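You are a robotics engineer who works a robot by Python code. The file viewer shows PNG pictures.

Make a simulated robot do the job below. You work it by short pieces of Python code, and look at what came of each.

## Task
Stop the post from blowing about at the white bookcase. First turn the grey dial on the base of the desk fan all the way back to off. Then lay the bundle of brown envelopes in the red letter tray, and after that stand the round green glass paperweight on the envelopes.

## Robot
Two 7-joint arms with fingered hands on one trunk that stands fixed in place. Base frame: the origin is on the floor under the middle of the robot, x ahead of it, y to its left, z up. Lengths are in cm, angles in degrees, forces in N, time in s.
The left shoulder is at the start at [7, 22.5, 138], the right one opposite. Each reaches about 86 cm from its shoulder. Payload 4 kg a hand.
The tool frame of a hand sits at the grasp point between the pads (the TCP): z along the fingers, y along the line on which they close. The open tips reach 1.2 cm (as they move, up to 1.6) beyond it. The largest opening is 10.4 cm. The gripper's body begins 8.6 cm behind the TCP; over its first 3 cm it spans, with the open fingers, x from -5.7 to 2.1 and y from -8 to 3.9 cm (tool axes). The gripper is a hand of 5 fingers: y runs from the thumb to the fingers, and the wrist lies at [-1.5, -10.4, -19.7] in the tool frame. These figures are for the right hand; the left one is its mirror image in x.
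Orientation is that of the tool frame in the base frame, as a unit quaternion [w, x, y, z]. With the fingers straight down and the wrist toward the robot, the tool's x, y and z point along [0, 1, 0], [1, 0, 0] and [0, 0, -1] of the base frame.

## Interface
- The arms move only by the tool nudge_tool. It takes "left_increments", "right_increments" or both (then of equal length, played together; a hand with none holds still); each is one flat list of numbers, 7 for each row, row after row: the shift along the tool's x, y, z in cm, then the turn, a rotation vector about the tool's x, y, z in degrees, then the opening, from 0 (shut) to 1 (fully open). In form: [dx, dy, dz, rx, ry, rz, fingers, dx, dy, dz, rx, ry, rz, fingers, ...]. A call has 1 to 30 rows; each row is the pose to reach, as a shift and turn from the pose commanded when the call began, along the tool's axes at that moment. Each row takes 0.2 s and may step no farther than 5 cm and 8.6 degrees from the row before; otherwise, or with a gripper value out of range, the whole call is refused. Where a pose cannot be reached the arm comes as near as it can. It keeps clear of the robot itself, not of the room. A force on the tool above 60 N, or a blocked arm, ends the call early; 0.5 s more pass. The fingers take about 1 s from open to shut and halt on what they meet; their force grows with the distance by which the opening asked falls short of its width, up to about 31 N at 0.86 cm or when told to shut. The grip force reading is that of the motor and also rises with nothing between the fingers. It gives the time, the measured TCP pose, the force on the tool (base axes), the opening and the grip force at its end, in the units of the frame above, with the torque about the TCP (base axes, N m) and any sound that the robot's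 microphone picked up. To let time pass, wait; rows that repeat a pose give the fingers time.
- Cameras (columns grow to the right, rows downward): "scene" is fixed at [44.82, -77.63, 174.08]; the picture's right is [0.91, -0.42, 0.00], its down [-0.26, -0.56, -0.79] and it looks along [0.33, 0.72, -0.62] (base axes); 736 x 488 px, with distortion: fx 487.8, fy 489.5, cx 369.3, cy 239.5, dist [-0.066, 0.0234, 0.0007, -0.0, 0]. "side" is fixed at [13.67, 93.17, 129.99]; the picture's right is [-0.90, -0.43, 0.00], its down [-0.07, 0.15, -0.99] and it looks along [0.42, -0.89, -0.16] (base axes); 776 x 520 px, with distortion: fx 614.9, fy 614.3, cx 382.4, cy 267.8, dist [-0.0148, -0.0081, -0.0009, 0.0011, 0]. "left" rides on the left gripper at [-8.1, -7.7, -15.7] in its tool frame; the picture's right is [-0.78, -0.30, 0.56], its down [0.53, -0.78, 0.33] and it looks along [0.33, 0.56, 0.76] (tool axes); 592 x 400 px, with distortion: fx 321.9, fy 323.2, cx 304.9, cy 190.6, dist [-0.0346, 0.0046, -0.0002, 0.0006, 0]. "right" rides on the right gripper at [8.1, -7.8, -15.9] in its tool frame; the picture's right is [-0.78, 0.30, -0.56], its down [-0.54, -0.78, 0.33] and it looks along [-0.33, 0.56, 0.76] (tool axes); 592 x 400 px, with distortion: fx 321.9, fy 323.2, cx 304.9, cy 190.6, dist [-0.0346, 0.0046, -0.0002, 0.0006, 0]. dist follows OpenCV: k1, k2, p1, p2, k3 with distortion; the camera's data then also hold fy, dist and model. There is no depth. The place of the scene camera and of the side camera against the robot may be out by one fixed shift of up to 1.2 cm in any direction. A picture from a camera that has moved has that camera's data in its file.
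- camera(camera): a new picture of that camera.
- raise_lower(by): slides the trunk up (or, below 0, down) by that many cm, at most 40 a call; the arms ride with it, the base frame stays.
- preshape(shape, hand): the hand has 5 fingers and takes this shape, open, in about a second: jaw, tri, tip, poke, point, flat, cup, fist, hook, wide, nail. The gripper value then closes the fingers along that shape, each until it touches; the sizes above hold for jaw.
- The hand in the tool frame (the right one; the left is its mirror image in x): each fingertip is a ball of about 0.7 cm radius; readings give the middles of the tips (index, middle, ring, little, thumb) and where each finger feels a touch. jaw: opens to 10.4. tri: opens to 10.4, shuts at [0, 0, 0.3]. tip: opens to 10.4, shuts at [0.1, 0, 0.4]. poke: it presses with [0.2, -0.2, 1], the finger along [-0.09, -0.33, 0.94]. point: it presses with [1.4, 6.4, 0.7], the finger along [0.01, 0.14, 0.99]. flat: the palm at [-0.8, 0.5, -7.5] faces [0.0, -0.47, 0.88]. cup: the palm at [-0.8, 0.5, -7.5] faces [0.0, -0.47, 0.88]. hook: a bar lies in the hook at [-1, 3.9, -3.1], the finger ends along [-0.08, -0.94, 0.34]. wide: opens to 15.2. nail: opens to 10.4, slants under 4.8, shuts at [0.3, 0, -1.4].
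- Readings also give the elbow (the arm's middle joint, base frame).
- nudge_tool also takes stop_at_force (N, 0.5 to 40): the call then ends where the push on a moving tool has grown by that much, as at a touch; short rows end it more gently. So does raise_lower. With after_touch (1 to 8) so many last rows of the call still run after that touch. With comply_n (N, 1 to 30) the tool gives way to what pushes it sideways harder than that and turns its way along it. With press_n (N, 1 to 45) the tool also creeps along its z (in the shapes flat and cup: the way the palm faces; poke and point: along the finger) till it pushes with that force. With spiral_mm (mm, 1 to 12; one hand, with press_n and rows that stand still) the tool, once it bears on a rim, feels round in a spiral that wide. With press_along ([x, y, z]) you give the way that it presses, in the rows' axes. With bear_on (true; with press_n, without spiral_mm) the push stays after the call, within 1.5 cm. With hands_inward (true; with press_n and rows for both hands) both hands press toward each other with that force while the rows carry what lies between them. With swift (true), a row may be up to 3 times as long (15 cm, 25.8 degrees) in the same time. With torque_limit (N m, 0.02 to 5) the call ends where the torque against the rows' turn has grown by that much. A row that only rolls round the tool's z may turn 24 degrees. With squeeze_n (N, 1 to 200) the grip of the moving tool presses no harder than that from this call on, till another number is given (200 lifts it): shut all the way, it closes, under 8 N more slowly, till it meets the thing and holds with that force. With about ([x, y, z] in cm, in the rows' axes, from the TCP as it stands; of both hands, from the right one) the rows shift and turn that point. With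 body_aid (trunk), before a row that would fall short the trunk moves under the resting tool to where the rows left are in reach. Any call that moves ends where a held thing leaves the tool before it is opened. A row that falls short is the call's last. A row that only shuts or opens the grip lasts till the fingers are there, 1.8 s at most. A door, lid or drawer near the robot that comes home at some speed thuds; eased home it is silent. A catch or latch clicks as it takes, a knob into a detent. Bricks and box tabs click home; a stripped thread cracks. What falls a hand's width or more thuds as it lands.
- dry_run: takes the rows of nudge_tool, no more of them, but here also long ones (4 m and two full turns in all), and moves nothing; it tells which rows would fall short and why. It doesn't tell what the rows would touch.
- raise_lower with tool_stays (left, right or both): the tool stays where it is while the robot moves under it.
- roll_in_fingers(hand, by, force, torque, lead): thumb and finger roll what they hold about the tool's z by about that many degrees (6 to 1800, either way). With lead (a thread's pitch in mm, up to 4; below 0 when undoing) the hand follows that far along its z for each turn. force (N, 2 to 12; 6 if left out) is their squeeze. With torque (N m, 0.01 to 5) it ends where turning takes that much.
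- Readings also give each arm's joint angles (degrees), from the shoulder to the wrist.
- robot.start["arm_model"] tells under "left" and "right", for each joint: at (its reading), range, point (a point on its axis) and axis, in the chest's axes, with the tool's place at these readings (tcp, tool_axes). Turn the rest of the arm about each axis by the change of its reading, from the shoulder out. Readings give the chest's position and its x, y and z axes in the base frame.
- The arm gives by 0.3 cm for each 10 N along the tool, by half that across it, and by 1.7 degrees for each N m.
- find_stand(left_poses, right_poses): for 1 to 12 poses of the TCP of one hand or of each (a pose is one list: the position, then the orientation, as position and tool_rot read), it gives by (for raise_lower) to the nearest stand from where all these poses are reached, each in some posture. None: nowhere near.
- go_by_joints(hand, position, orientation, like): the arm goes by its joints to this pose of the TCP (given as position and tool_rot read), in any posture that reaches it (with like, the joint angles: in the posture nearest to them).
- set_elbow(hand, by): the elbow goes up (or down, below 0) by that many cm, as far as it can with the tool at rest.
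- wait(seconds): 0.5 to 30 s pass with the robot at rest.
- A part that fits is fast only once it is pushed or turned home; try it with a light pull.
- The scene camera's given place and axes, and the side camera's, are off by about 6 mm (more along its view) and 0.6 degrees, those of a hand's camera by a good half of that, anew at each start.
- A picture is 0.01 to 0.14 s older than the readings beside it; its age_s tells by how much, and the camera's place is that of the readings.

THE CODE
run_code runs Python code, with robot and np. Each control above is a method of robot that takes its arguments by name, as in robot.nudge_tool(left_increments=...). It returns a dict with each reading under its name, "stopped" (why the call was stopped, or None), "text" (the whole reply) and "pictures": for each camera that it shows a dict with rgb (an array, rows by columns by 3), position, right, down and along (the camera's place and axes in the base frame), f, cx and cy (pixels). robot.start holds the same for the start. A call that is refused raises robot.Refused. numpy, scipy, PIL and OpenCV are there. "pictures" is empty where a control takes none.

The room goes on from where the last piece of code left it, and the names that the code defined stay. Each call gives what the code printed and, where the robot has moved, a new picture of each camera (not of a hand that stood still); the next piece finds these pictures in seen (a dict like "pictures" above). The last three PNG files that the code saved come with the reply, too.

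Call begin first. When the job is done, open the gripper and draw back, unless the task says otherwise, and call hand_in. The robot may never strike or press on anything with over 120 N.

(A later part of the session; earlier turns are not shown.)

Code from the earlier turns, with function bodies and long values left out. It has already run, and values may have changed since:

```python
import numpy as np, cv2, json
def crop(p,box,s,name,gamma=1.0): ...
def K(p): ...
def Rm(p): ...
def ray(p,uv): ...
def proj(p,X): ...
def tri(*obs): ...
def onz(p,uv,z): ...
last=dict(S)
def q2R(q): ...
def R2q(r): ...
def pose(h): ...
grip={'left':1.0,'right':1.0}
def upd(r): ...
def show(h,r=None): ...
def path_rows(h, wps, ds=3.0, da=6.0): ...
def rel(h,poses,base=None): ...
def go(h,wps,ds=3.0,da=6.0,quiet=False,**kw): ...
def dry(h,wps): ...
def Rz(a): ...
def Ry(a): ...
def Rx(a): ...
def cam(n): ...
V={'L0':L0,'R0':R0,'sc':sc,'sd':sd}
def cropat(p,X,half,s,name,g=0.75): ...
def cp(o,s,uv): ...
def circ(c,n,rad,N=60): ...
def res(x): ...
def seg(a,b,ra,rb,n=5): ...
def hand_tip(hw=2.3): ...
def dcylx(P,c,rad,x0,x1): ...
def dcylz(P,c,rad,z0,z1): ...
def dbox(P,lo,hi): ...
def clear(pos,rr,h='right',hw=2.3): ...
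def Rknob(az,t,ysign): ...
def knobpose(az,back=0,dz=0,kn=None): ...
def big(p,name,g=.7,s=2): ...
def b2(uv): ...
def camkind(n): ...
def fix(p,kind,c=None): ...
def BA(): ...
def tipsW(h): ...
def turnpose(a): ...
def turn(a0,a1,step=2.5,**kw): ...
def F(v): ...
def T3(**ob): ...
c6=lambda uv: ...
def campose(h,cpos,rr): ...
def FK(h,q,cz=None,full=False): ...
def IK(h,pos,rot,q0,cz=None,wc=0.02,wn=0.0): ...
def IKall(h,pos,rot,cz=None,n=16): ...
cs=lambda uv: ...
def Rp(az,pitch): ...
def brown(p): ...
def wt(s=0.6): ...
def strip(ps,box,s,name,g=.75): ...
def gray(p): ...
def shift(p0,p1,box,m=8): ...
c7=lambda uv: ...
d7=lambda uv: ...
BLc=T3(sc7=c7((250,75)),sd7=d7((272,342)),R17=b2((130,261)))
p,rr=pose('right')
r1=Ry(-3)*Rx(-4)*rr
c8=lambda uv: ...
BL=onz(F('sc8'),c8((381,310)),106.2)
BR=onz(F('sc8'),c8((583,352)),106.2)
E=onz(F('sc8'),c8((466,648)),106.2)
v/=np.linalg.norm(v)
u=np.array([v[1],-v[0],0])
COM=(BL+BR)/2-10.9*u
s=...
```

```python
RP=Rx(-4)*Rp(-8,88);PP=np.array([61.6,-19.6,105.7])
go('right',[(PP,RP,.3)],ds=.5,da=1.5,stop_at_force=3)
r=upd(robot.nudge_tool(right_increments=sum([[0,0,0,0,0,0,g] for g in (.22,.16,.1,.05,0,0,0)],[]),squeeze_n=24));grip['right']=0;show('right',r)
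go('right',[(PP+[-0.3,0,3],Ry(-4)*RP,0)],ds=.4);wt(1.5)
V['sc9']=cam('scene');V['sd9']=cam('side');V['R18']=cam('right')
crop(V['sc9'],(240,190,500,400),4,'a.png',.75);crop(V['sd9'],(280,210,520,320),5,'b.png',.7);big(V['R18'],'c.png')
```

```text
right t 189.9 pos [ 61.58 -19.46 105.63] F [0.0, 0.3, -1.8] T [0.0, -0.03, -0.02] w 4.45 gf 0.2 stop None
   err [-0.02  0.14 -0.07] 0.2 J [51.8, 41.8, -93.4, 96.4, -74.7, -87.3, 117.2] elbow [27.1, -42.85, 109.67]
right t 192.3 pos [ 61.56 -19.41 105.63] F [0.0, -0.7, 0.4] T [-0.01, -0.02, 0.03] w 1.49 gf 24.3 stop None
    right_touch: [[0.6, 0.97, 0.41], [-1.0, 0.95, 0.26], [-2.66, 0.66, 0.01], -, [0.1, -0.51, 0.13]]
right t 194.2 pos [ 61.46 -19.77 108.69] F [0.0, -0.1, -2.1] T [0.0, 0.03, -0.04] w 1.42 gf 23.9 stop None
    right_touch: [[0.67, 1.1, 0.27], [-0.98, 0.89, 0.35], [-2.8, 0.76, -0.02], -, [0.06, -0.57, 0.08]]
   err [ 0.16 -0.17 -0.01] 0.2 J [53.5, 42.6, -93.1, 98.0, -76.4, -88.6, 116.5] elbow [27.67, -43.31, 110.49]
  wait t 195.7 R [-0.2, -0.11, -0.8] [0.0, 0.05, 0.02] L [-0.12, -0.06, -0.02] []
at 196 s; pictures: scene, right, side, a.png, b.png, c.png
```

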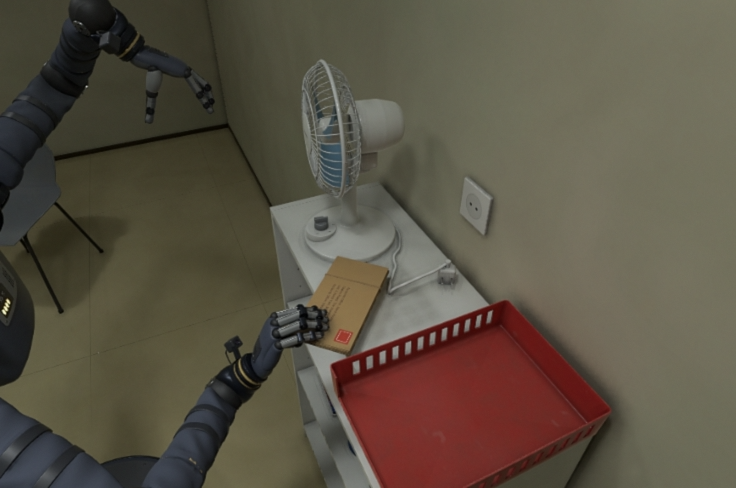

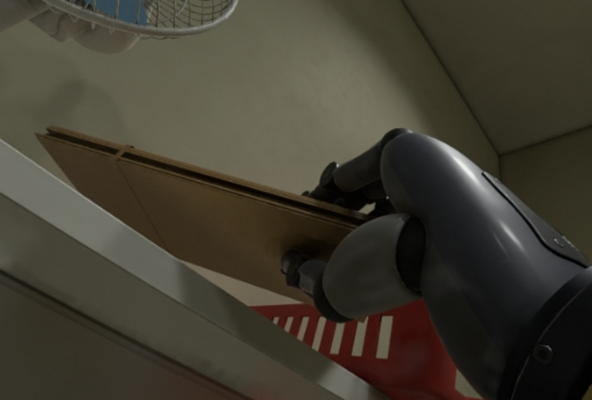

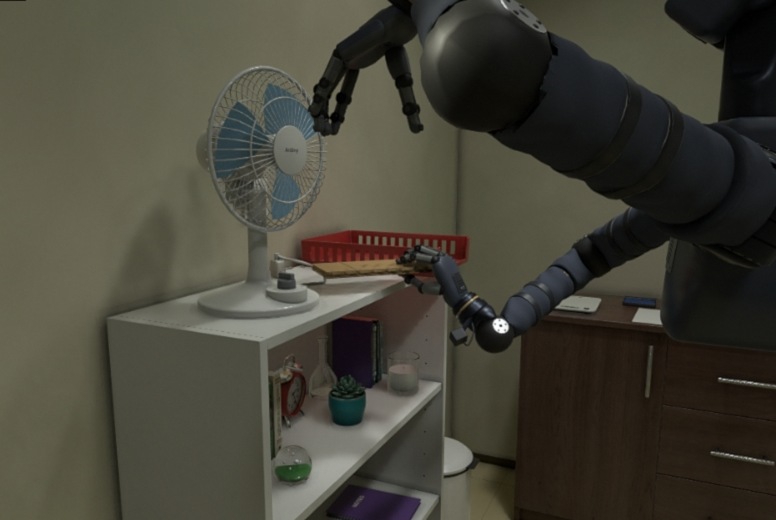

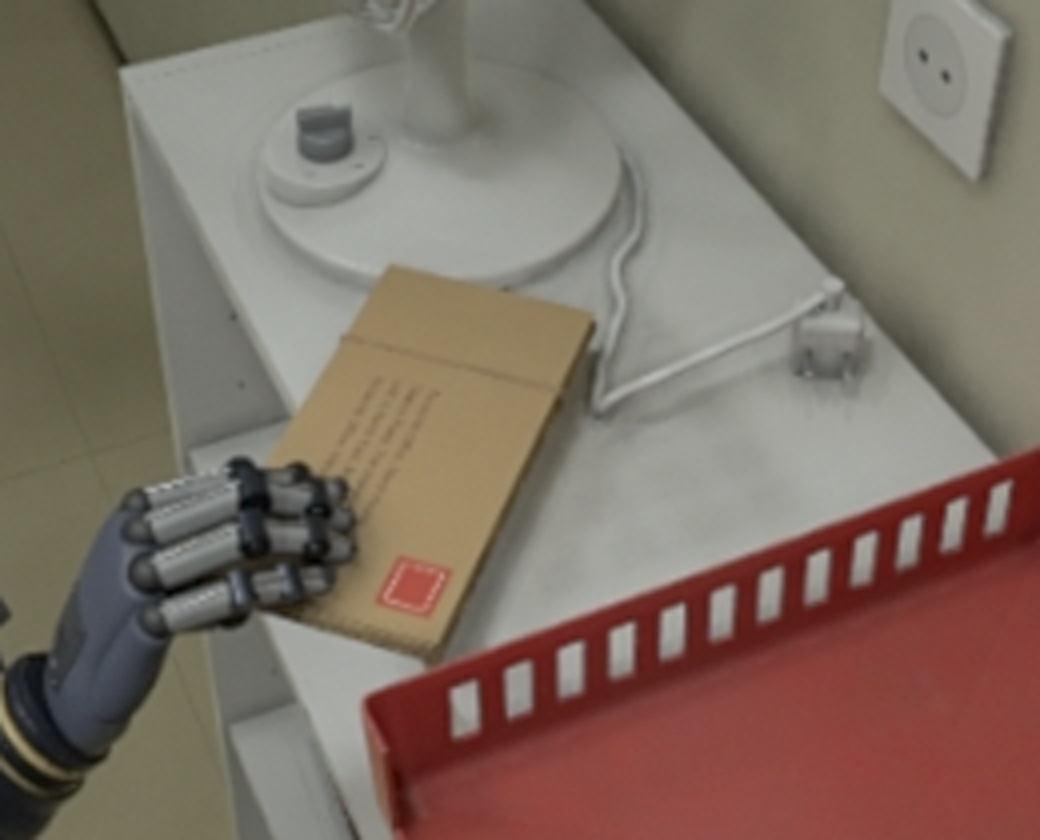

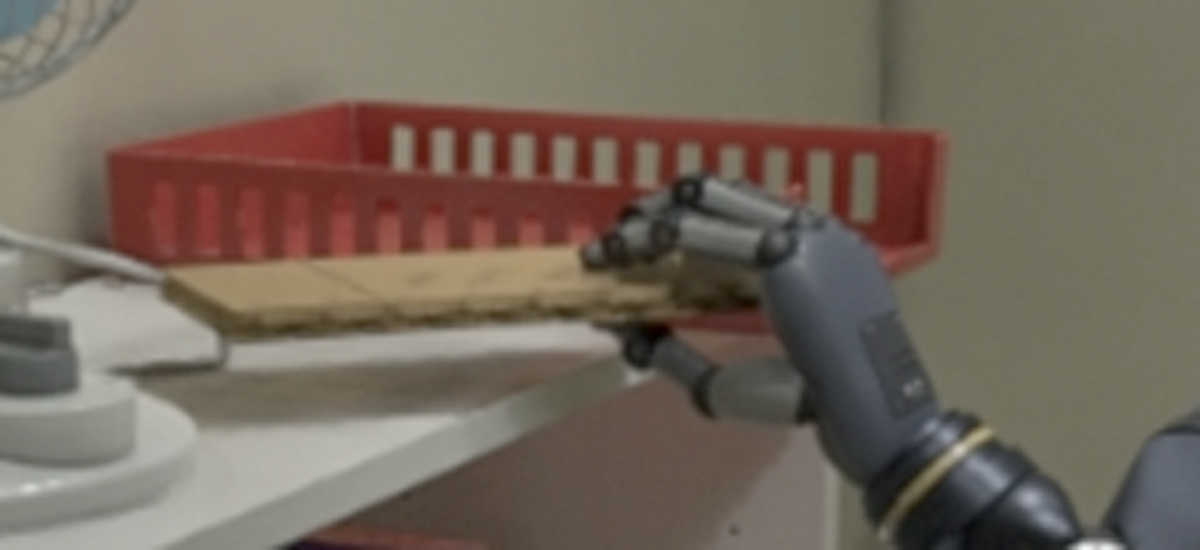

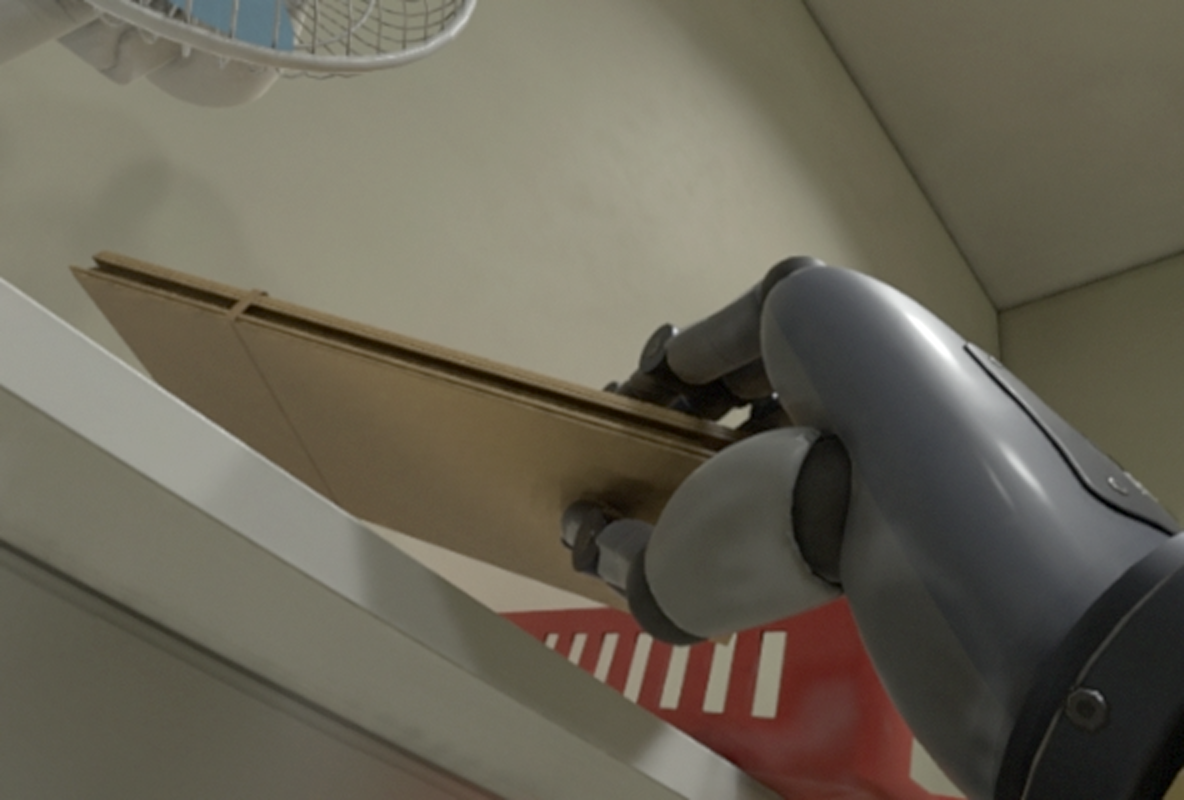

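```python
p,rr=pose('right');RC=rr
RT=Rz(-44)*RC
wps=[([58,-20,116.5],RC,0),([56.5,-30,116.5],Rz(-22)*RC,0),([56.8,-41.5,116.5],RT,0),([56.8,-41.5,110],RT,0),([56.8,-41.5,106],RT,0)]
d=dry('right',wps)
if 'every row' in d['text']:
    go('right',wps[:4],ds=1.2,da=2.5);wt()
    V['sc10']=cam('scene');V['sd10']=cam('side');V['R19']=cam('right')
    crop(V['sc10'],(260,260,620,488),3,'a.png',.75);crop(V['sd10'],(280,200,560,330),4,'b.png',.7);big(V['R19'],'c.png')
```

```text
every row is in reach
right fingertips at the last pose, as now bent (base frame): [[57.5, -41.2, 107.5], [56.1, -42.3, 107.5], [54.5, -43.1, 107.6], [52.6, -43.0, 107.6], [56.8, -41.5, 105.2]]
right t 203.2 pos [ 56.76 -41.42 110.06] F [-0.7, -0.2, -1.2] T [0.02, 0.04, 0.01] w 1.4 gf 24.5 stop None
    right_touch: [[0.7, 0.79, 0.29], [-1.04, 0.84, 0.17], [-2.73, 0.68, 0.08], [-4.35, 0.66, -1.19], [0.11, -0.57, 0.09]]
   err [-0.04  0.08  0.06] 0.5 J [35.9, 50.8, -65.5, 97.6, -72.2, -102.2, 95.5] elbow [20.8, -46.97, 108.28]
  wait t 203.8 R [0.34, -0.08, -1.14] [-0.01, 0.09, -0.03] L [0.09, -0.19, -0.21] []
at 204 s; pictures: scene, right, side, a.png, b.png, c.png
```

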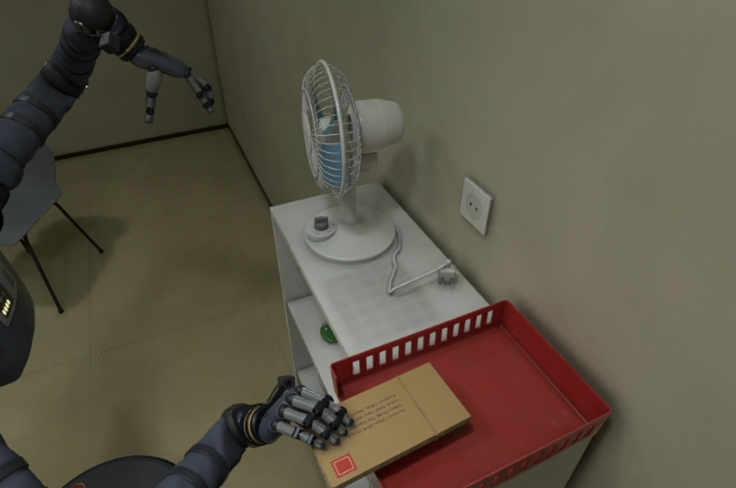

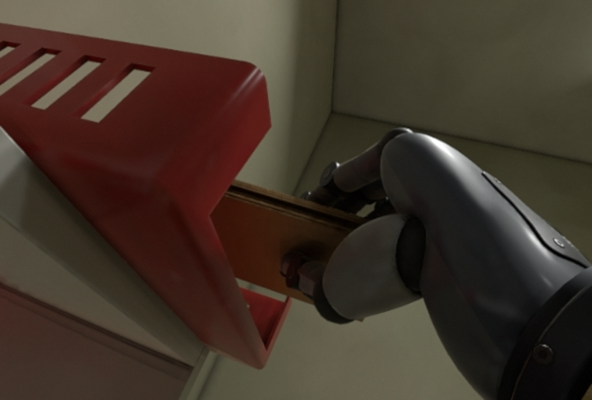

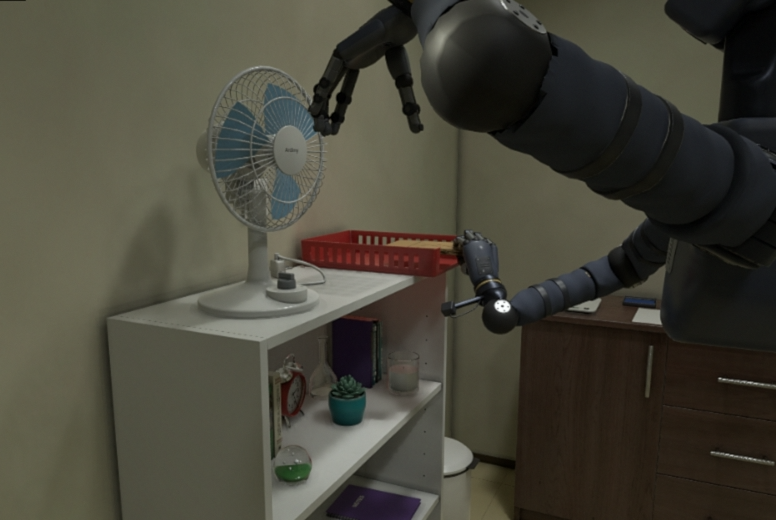

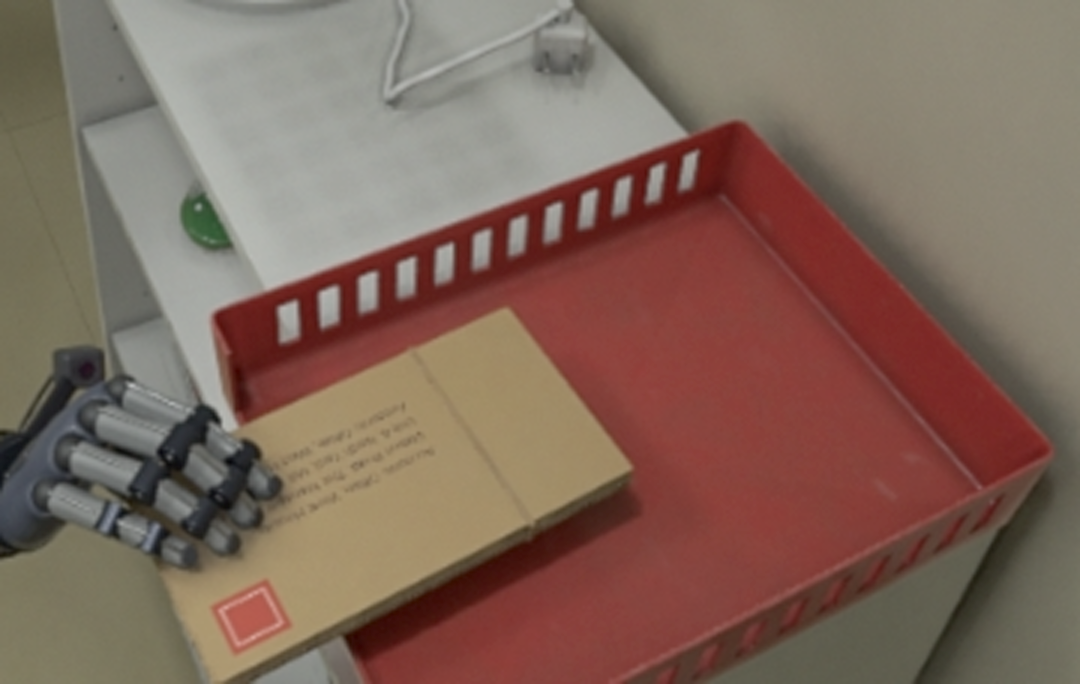

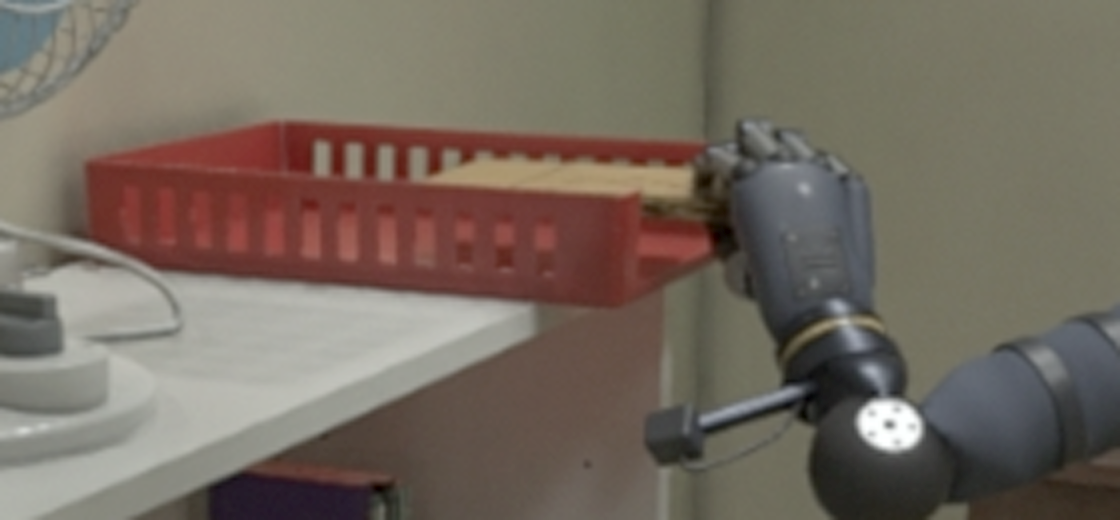

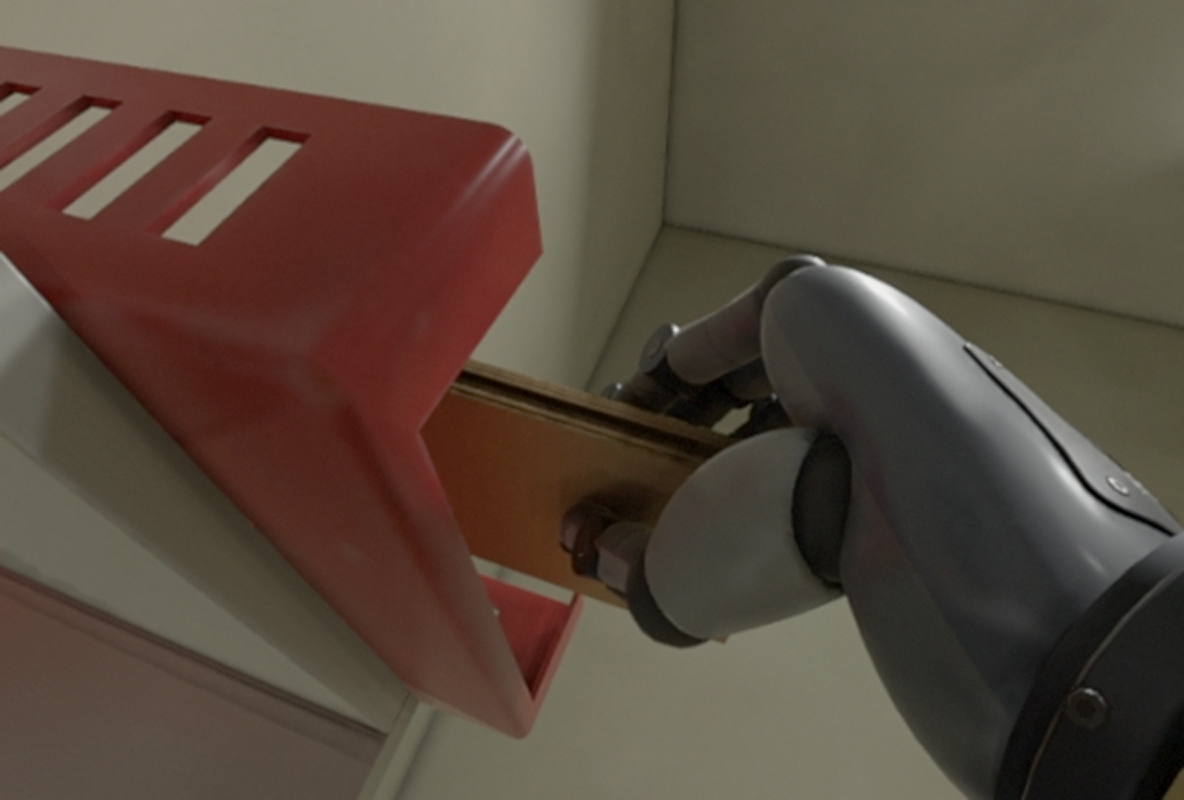

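```python
print('lip',T3(R19=b2((417,430)),sc10=cp((260,260),3,(238,415))))
go('right',[([57.0,-41.7,107.6],RT,0)],ds=.4,stop_at_force=2.5);wt()
for z in (107.2,106.8,106.5,106.2,105.9):
    r=go('right',[([57.0,-41.7,z],RT,0)],ds=.2,quiet=True,stop_at_force=2.5);w=wt(.8);print(pose('right')[0],r['stopped'])
    if w['right_mean force'][2]>0.1 or r['stopped']: break
V['sc10']=cam('scene');V['R19']=cam('right')
crop(V['sc10'],(260,260,620,488),3,'a.png',.75);big(V['R19'],'c.png')
```

```text
lip (array([ 58.9 , -33.71, 106.14]), [0.01, 0.01])
right t 205.7 pos [ 56.9  -41.79 107.62] F [0.7, 0.5, -0.9] T [0.02, 0.05, -0.01] w 1.4 gf 23.8 stop None
    right_touch: [[0.69, 0.75, 0.29], [-1.12, 0.81, 0.2], [-2.8, 0.67, -0.06], [-4.16, 0.63, -1.22], [0.12, -0.59, 0.11]]
   err [-0.1  -0.09  0.02] 0.5 J [34.7, 48.7, -66.0, 92.6, -73.6, -102.7, 98.4] elbow [20.95, -46.31, 107.09]
  wait t 206.3 R [0.02, 0.45, -0.98] [0.04, 0.07, 0.0] L [0.25, -0.28, 0.47] []
  wait t 208.0 R [0.05, 0.02, -0.73] [0.01, 0.05, -0.02] L [-0.27, -0.33, -0.03] []
[ 57.11 -41.82 107.31] None
  wait t 209.7 R [-0.04, 0.26, -0.56] [-0.02, 0.01, 0.01] L [-0.32, -0.05, -0.36] []
[ 57.02 -41.69 106.79] None
  wait t 212.0 R [-0.46, -1.11, 3.66] [0.02, -0.01, -0.03] L [-0.1, -0.05, 0.28] []
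[ 56.9  -41.62 106.64] stopped in row 2 (right hand): the force on the tool changed by as much as was asked; the commanded pose now lies on the row's line, as far along as the tool got
at 212 s; pictures: scene, right, side, a.png, c.png
```

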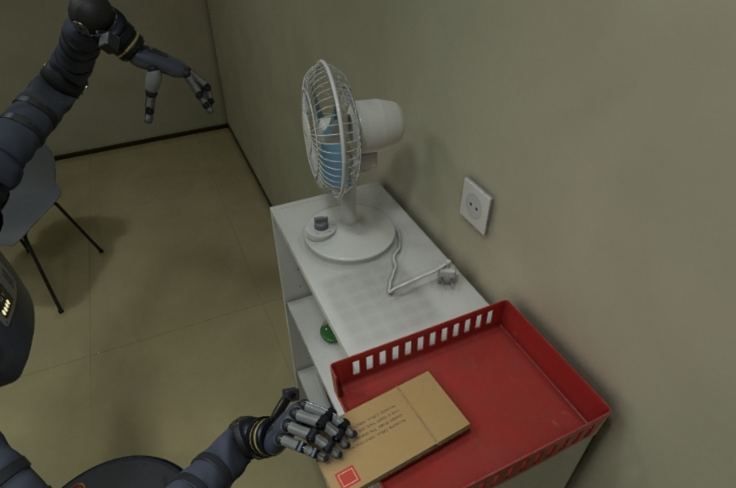

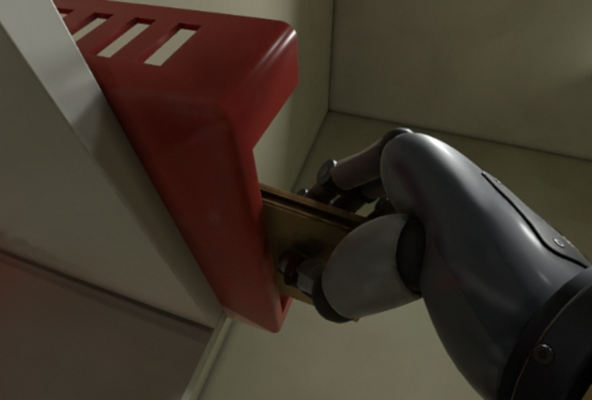

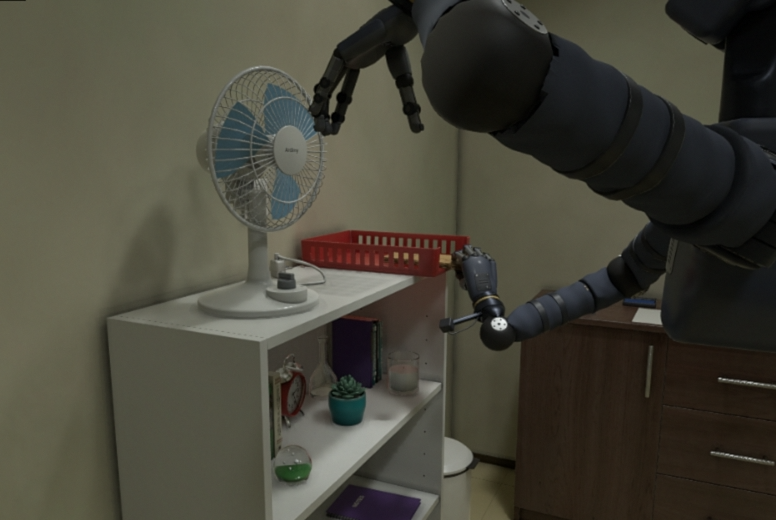

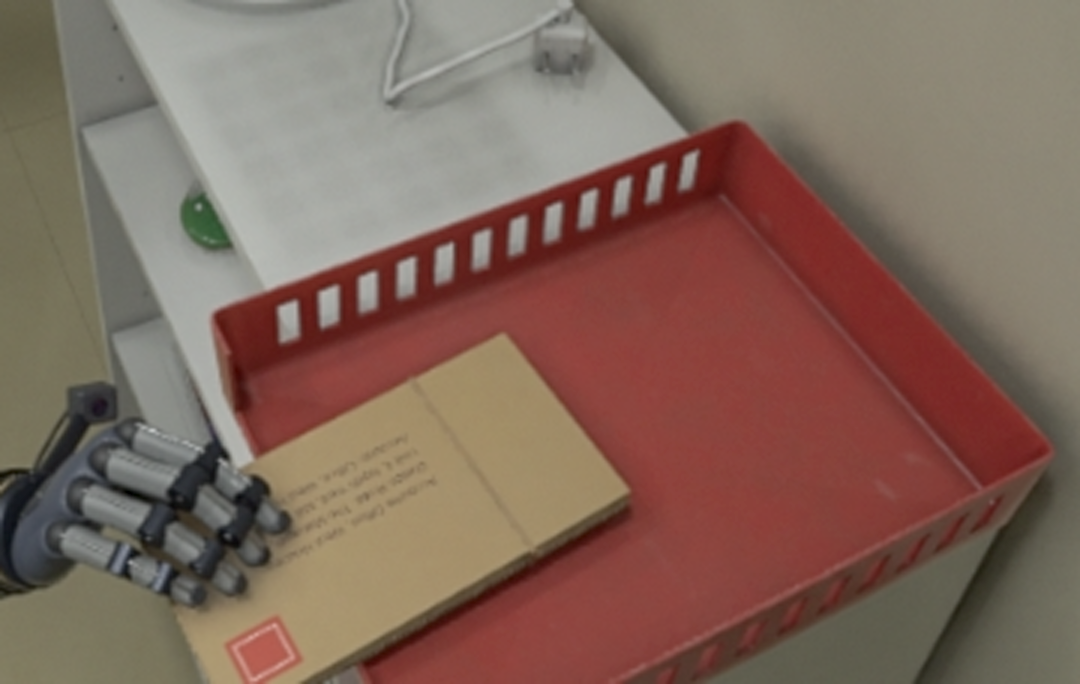

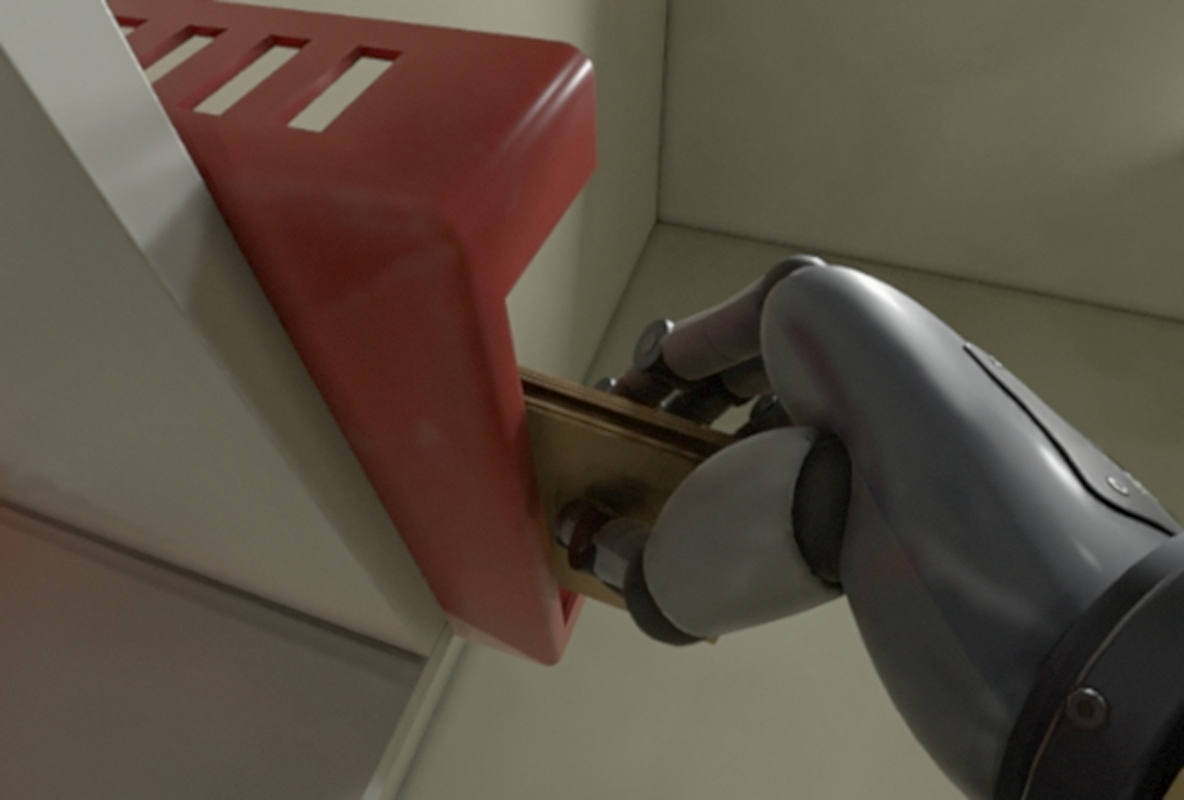

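```python
c10=lambda uv:cp((260,260),3,uv)
BL=onz(F('sc10'),c10((503,334)),106.6);BR=onz(F('sc10'),c10((630,493)),106.6);print(BL,BR)
p,rr=pose('right')
go('right',[(p+[0,0,.2],rr,0)],quiet=True)
r=upd(robot.nudge_tool(right_increments=sum([[0,0,0,0,0,0,g] for g in (.1,.13,.17,.22,.27,.32,.35,.35)],[])));grip['right']=.35;show('right',r)
p,rr=pose('right')
r=go('right',[(p+[-6.5,5.5,0.3],rr,.4),(p+[-11,6,0.3],rr,.5)],ds=1.2)
wps=[([44,-40,106],Rp(-15,60),.7),([43,-41,103.3],Rp(0,45),.7)]
d=dry('right',wps)
if 'every row' in d['text'] and not r['stopped']: go('right',wps)
print(tipsW('right'))
V['sc11']=cam('scene');V['R20']=cam('right');V['sd11']=cam('side')
crop(V['sc11'],(220,260,620,488),3,'a.png',.75);big(V['R20'],'c.png')
```

```text
[ 74.05 -35.28 106.6 ] [ 75.01 -46.45 106.6 ]
right t 215.5 pos [ 56.98 -41.59 106.62] F [-0.6, -0.4, 0.0] T [0.0, 0.01, -0.01] w 5.21 gf 0.1 stop None
right t 218.5 pos [ 46.02 -35.72 106.97] F [-0.1, 0.1, 0.4] T [0.02, 0.0, -0.02] w 7.2 gf 0.1 stop None
   err [ 0.04 -0.13  0.05] 0.3 J [6.0, 42.2, -45.0, 111.8, -95.9, -99.3, 85.8] elbow [11.03, -43.53, 100.49]
every row is in reach
right fingertips at the last pose, as now bent (base frame): [[46.4, -40.2, 106.3], [46.4, -41.9, 106.3], [46.1, -43.5, 106.6], [45.3, -45.1, 107.7], [40.0, -40.9, 100.0]]
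right t 221.5 pos [ 43.01 -40.9  103.41] F [-1.0, 0.9, 0.1] T [0.03, 0.0, -0.01] w 10.51 gf 0.0 stop None
   err [0.01 0.1  0.11] 0.6 J [-16.1, 115.3, -44.7, 133.2, -59.1, -66.0, 153.6] elbow [11.85, -52.75, 137.68]
[[ 47.36 -40.33 107.44]
 [ 47.48 -42.04 107.5 ]
 [ 47.3  -43.6  107.68]
 [ 45.69 -45.17 109.02]
 [ 38.65 -40.95  98.97]]
at 221 s; pictures: scene, right, side, a.png, c.png
```

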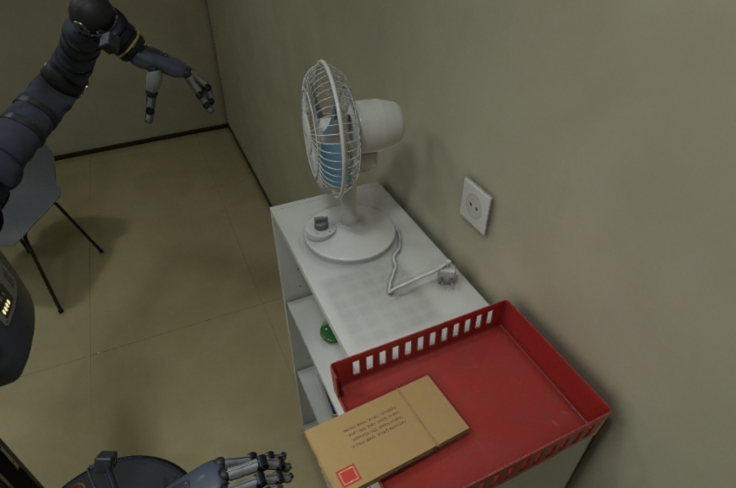

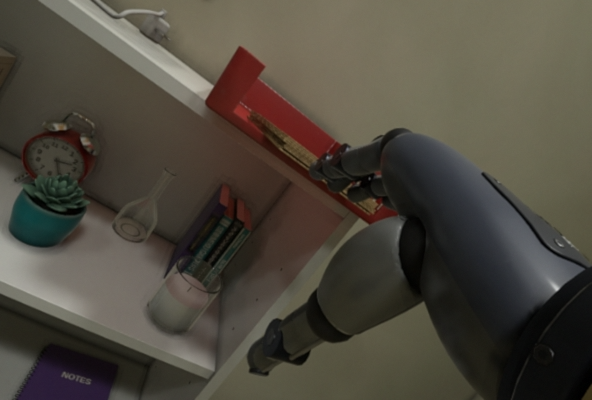

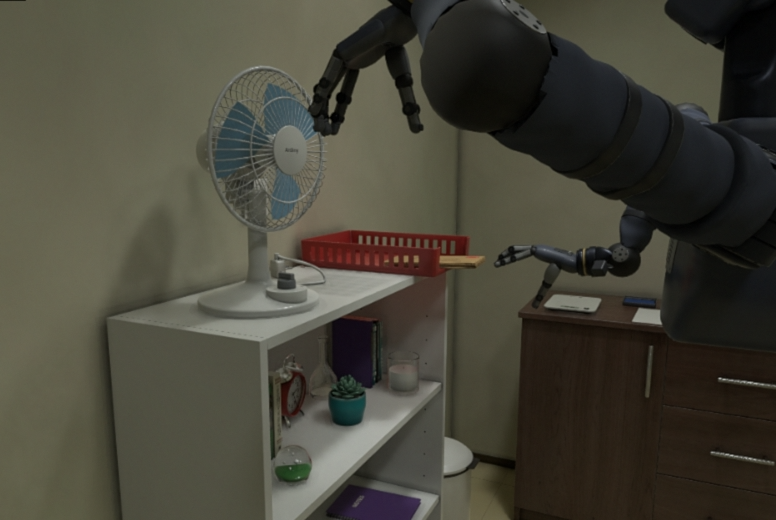

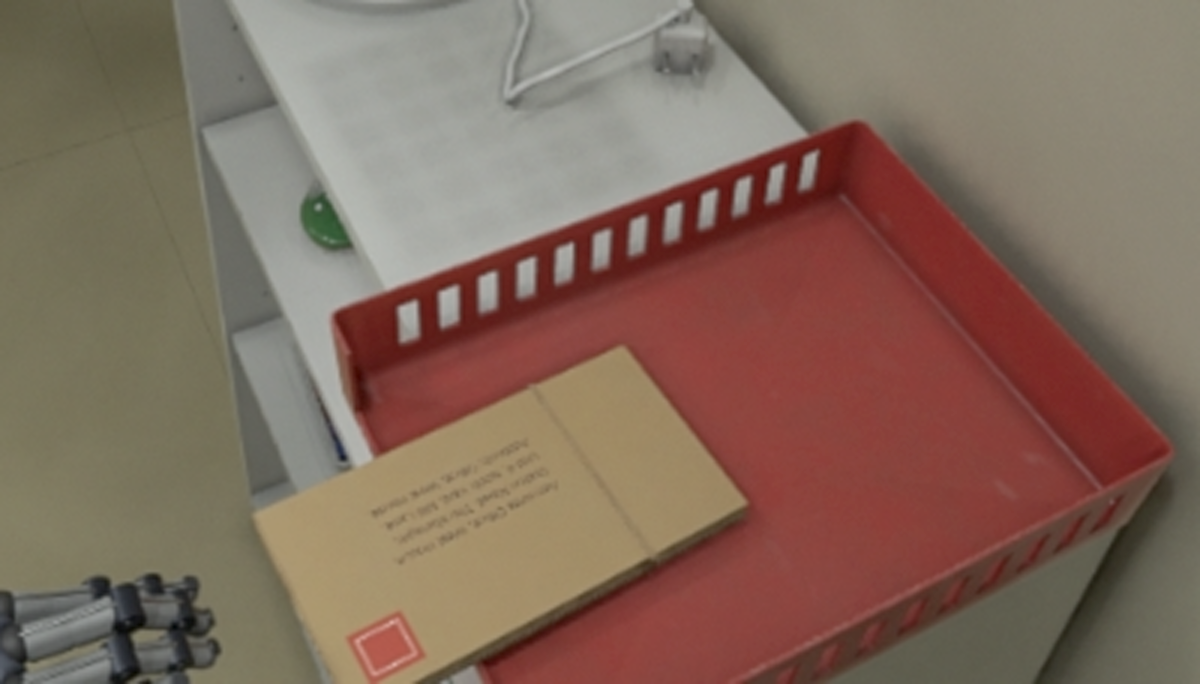

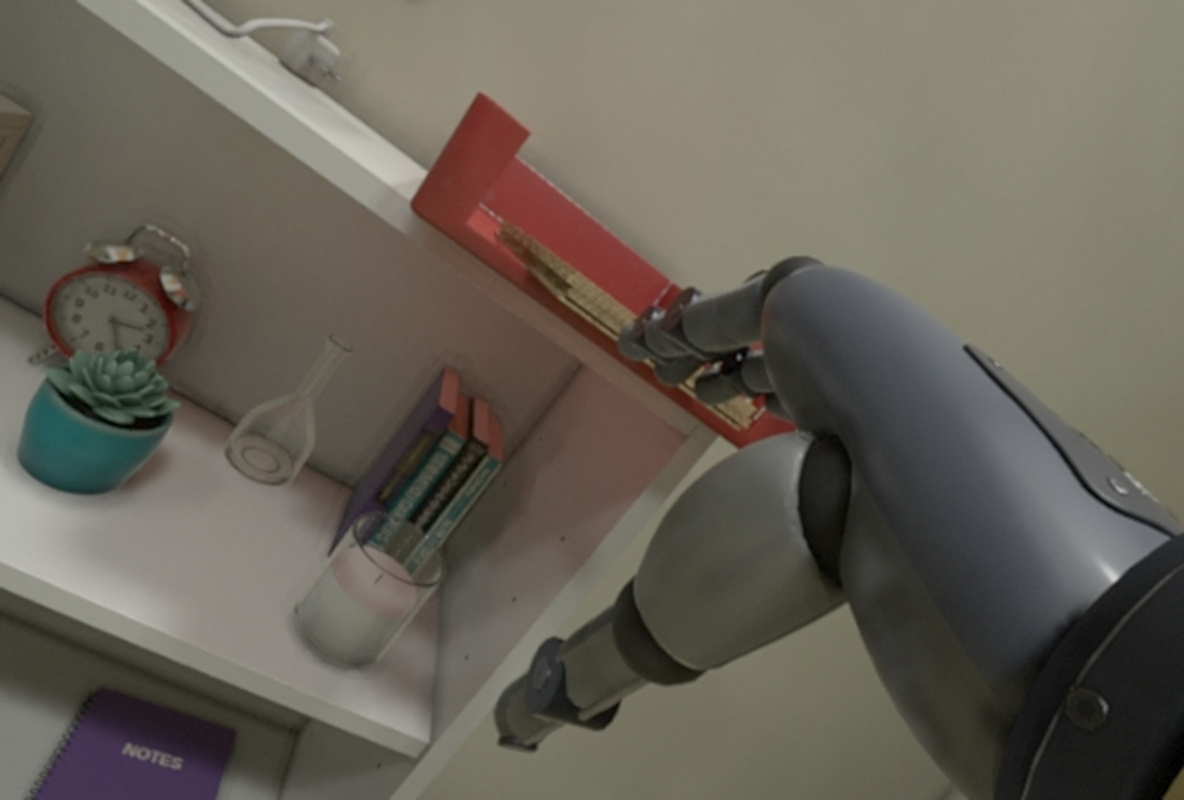

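```python
c11=lambda uv:cp((220,260),3,uv)
FLt=T3(sc11=c11((254,514)),R20=b2((577,285)),sd11=(485,257));print('FL top',FLt)
BL=onz(F('sc11'),c11((625,346)),106.55);BR=onz(F('sc11'),c11((747,501)),106.55);print(BL,BR)
yc=FLt[0][1]+(BR-BL)[1]/2;print('yc',yc)
RQ=Rp(0,45);off=RQ.apply(np.array(last['right_fingertips'][1]))
def tip_at(X): return np.array(X)-off
wps=[(tip_at([51,yc,107.15]),RQ,.7),(tip_at([58.3,yc,106.98]),RQ,.7),(tip_at([59.5,yc,106.95]),RQ,.7)]
d=dry('right',wps)
if 'every row' in d['text']:
    go('right',wps[:1],ds=1)
    go('right',wps[1:],ds=.45,stop_at_force=3.5);wt()
print(tipsW('right'))
V['sc12']=cam('scene');V['R21']=cam('right')
crop(V['sc12'],(220,260,620,488),3,'a.png',.75);big(V['R21'],'c.png')
```

```text
FL top (array([ 50.79, -38.31, 108.33]), [0.97, 0.78, 1.21])
[ 73.77 -35.99 106.55] [ 74.65 -46.74 106.55]
yc -43.685
every row is in reach
right fingertips at the last pose, as now bent (base frame): [[59.4, -41.9, 107.0], [59.5, -43.6, 107.0], [59.3, -45.2, 107.2], [57.7, -46.8, 108.4], [50.8, -42.5, 98.5]]
right t 222.8 pos [ 46.47 -42.53 103.14] F [-1.1, 0.8, -0.5] T [0.03, 0.0, 0.0] w 10.51 gf 0.0 stop None
   err [-0.08  0.01  0.09] 0.5 J [-15.9, 111.9, -39.0, 126.5, -58.3, -58.2, 155.0] elbow [11.6, -53.54, 135.88]
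right t 227.3 pos [ 54.98 -42.53 102.65] F [0.6, 0.6, -0.4] T [0.05, 0.01, -0.02] w 10.5 gf 0.0 stop None
   err [-0.07  0.01 -0.2 ] 0.3 J [-40.5, 96.2, 4.7, 114.7, -47.4, -38.9, 137.5] elbow [10.99, -55.27, 127.31]
  wait t 227.9 R [-0.23, -0.23, 0.11] [-0.01, 0.03, 0.01] L [-0.1, 0.1, -0.29] []
[[ 59.49 -42.   106.88]
 [ 59.62 -43.63 106.85]
 [ 59.43 -45.27 107.09]
 [ 57.81 -46.86 108.4 ]
 [ 50.81 -42.54  98.38]]
at 228 s; pictures: scene, right, side, a.png, c.png
```

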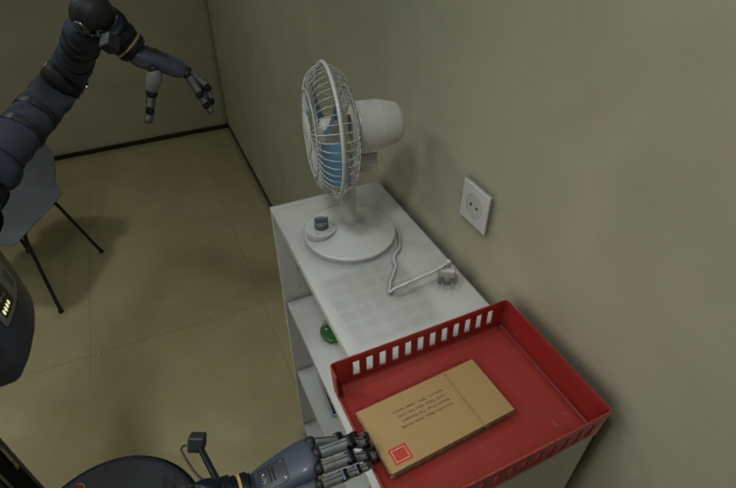

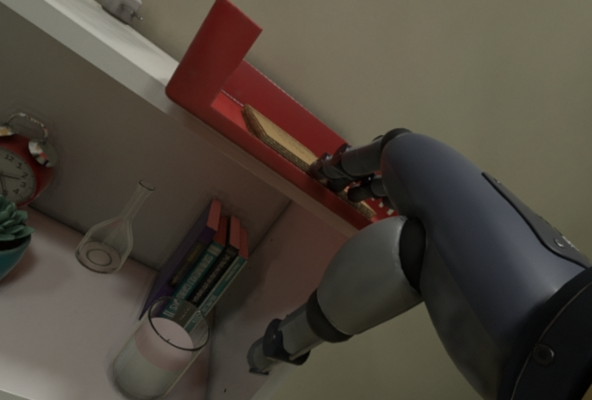

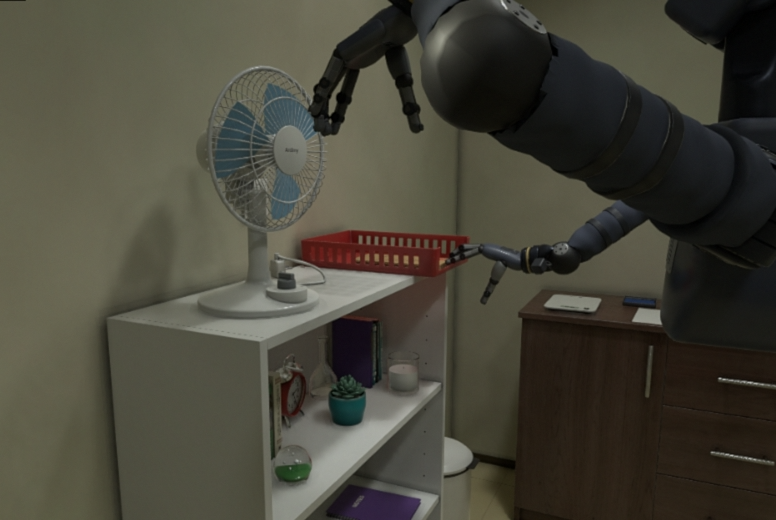

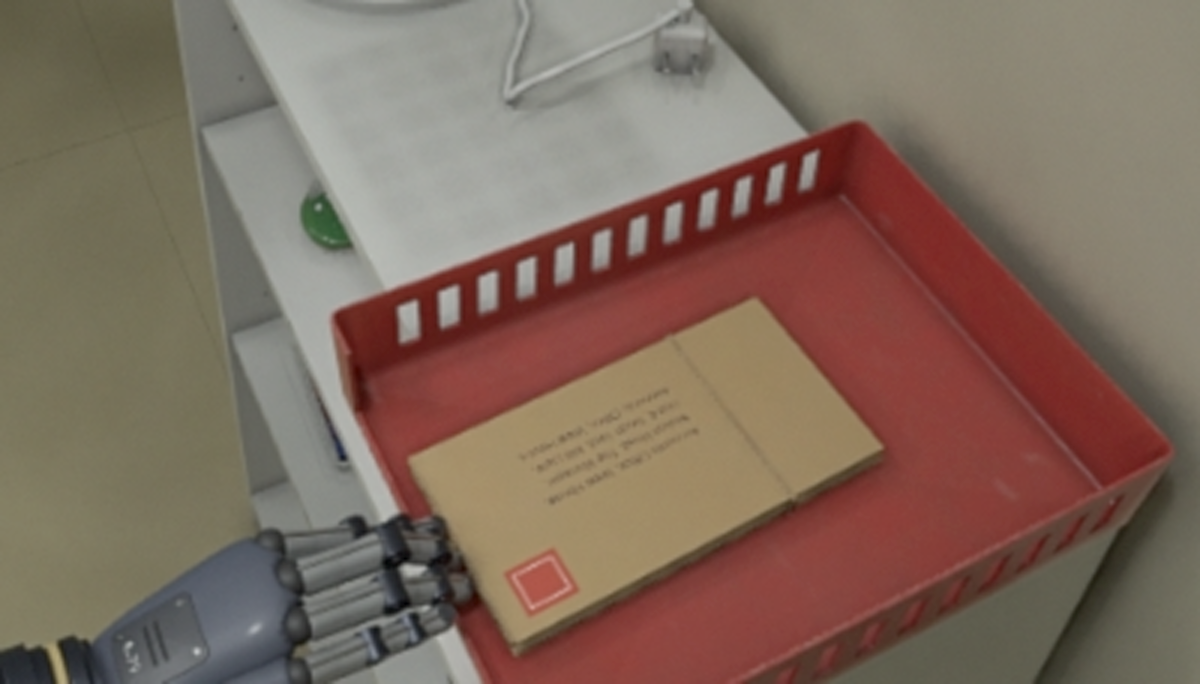

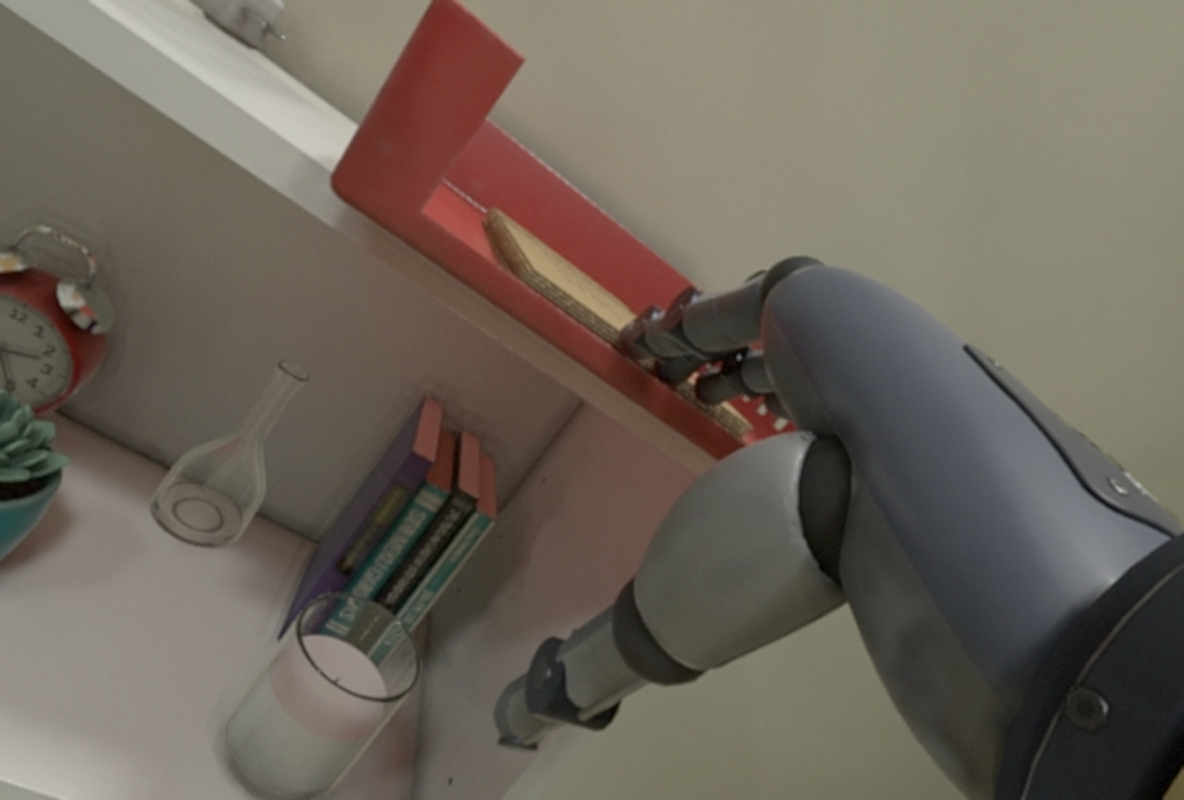

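```python
tipm=np.array(last['right_fingertips'][1])
def tp_(X,rr): return (np.array(X)-rr.apply(tipm),rr,.7)
R2_=Rp(2,15)
wps=[tp_([59.3,-43.4,107.3],RQ),tp_([59.3,-43.4,107.3],Rp(1,30)),tp_([59.4,-43.4,107.2],R2_),tp_([59.9,-43.4,106.7],R2_),tp_([60.4,-43.4,106.25],R2_),tp_([62.2,-43.4,106.15],R2_)]
d=dry('right',wps)
if 'every row' in d['text']:
    go('right',wps[:3],ds=1,da=3)
    go('right',wps[3:],ds=.3,stop_at_force=3);wt()
    print(tipsW('right'))
    p,rr=pose('right');go('right',[(p+[-0.8,0,1],rr,.7),(p+[-3,0,9],rr,.7)],ds=1.5)
V['sc12']=cam('scene');V['R21']=cam('right')
crop(V['sc12'],(220,260,620,488),3,'a.png',.75);big(V['R21'],'c.png')
```

```text
every row is in reach
right fingertips at the last pose, as now bent (base frame): [[62.0, -41.7, 106.2], [62.1, -43.4, 106.1], [62.2, -45.0, 106.4], [61.4, -46.6, 108.3], [50.3, -42.7, 103.1]]
right t 230.9 pos [ 53.37 -42.36 105.82] F [0.4, 0.2, -0.6] T [0.03, 0.0, 0.02] w 10.5 gf 0.0 stop None
   err [-0.11  0.18 -0.13] 0.5 J [-22.7, 129.2, -13.7, 113.9, -11.5, -13.7, 138.0] elbow [16.47, -48.6, 144.06]
right t 232.6 pos [ 54.04 -42.81 105.4 ] F [-0.9, 0.0, -0.2] T [0.0, 0.0, 0.0] w 10.61 gf 0.1 stop stopped in row 6 (right hand): the force on the tool changed by as much as was asked; the commanded pose now lies on the row's line, as far along as the tool got
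    stopped in row 6 (right hand): the force on the tool changed by as much as was asked; the commanded pose now lies on the row's line, as far along as the tool got
   err [-2.24 -0.27  0.5 ] 0.5 J [-24.9, 128.9, -11.9, 112.0, -11.4, -12.9, 137.4] elbow [17.18, -48.73, 143.78]
  wait t 233.2 R [0.27, -0.21, -0.19] [-0.01, 0.01, 0.01] L [0.39, 0.06, -0.16] []
[[ 59.8  -42.03 106.74]
 [ 59.96 -43.66 106.66]
 [ 59.98 -45.29 106.99]
 [ 59.3  -46.89 108.95]
 [ 48.24 -42.97 103.74]]
right t 235.1 pos [ 51.03 -42.81 114.39] F [-0.4, 0.5, -0.7] T [-0.02, 0.01, 0.02] w 10.58 gf 0.0 stop None
   err [-0.01  0.   -0.02] 0.0 J [-6.2, 138.0, -21.8, 117.2, -5.6, -3.2, 137.6] elbow [11.55, -44.8, 149.77]
at 235 s; pictures: scene, right, side, a.png, c.png
```

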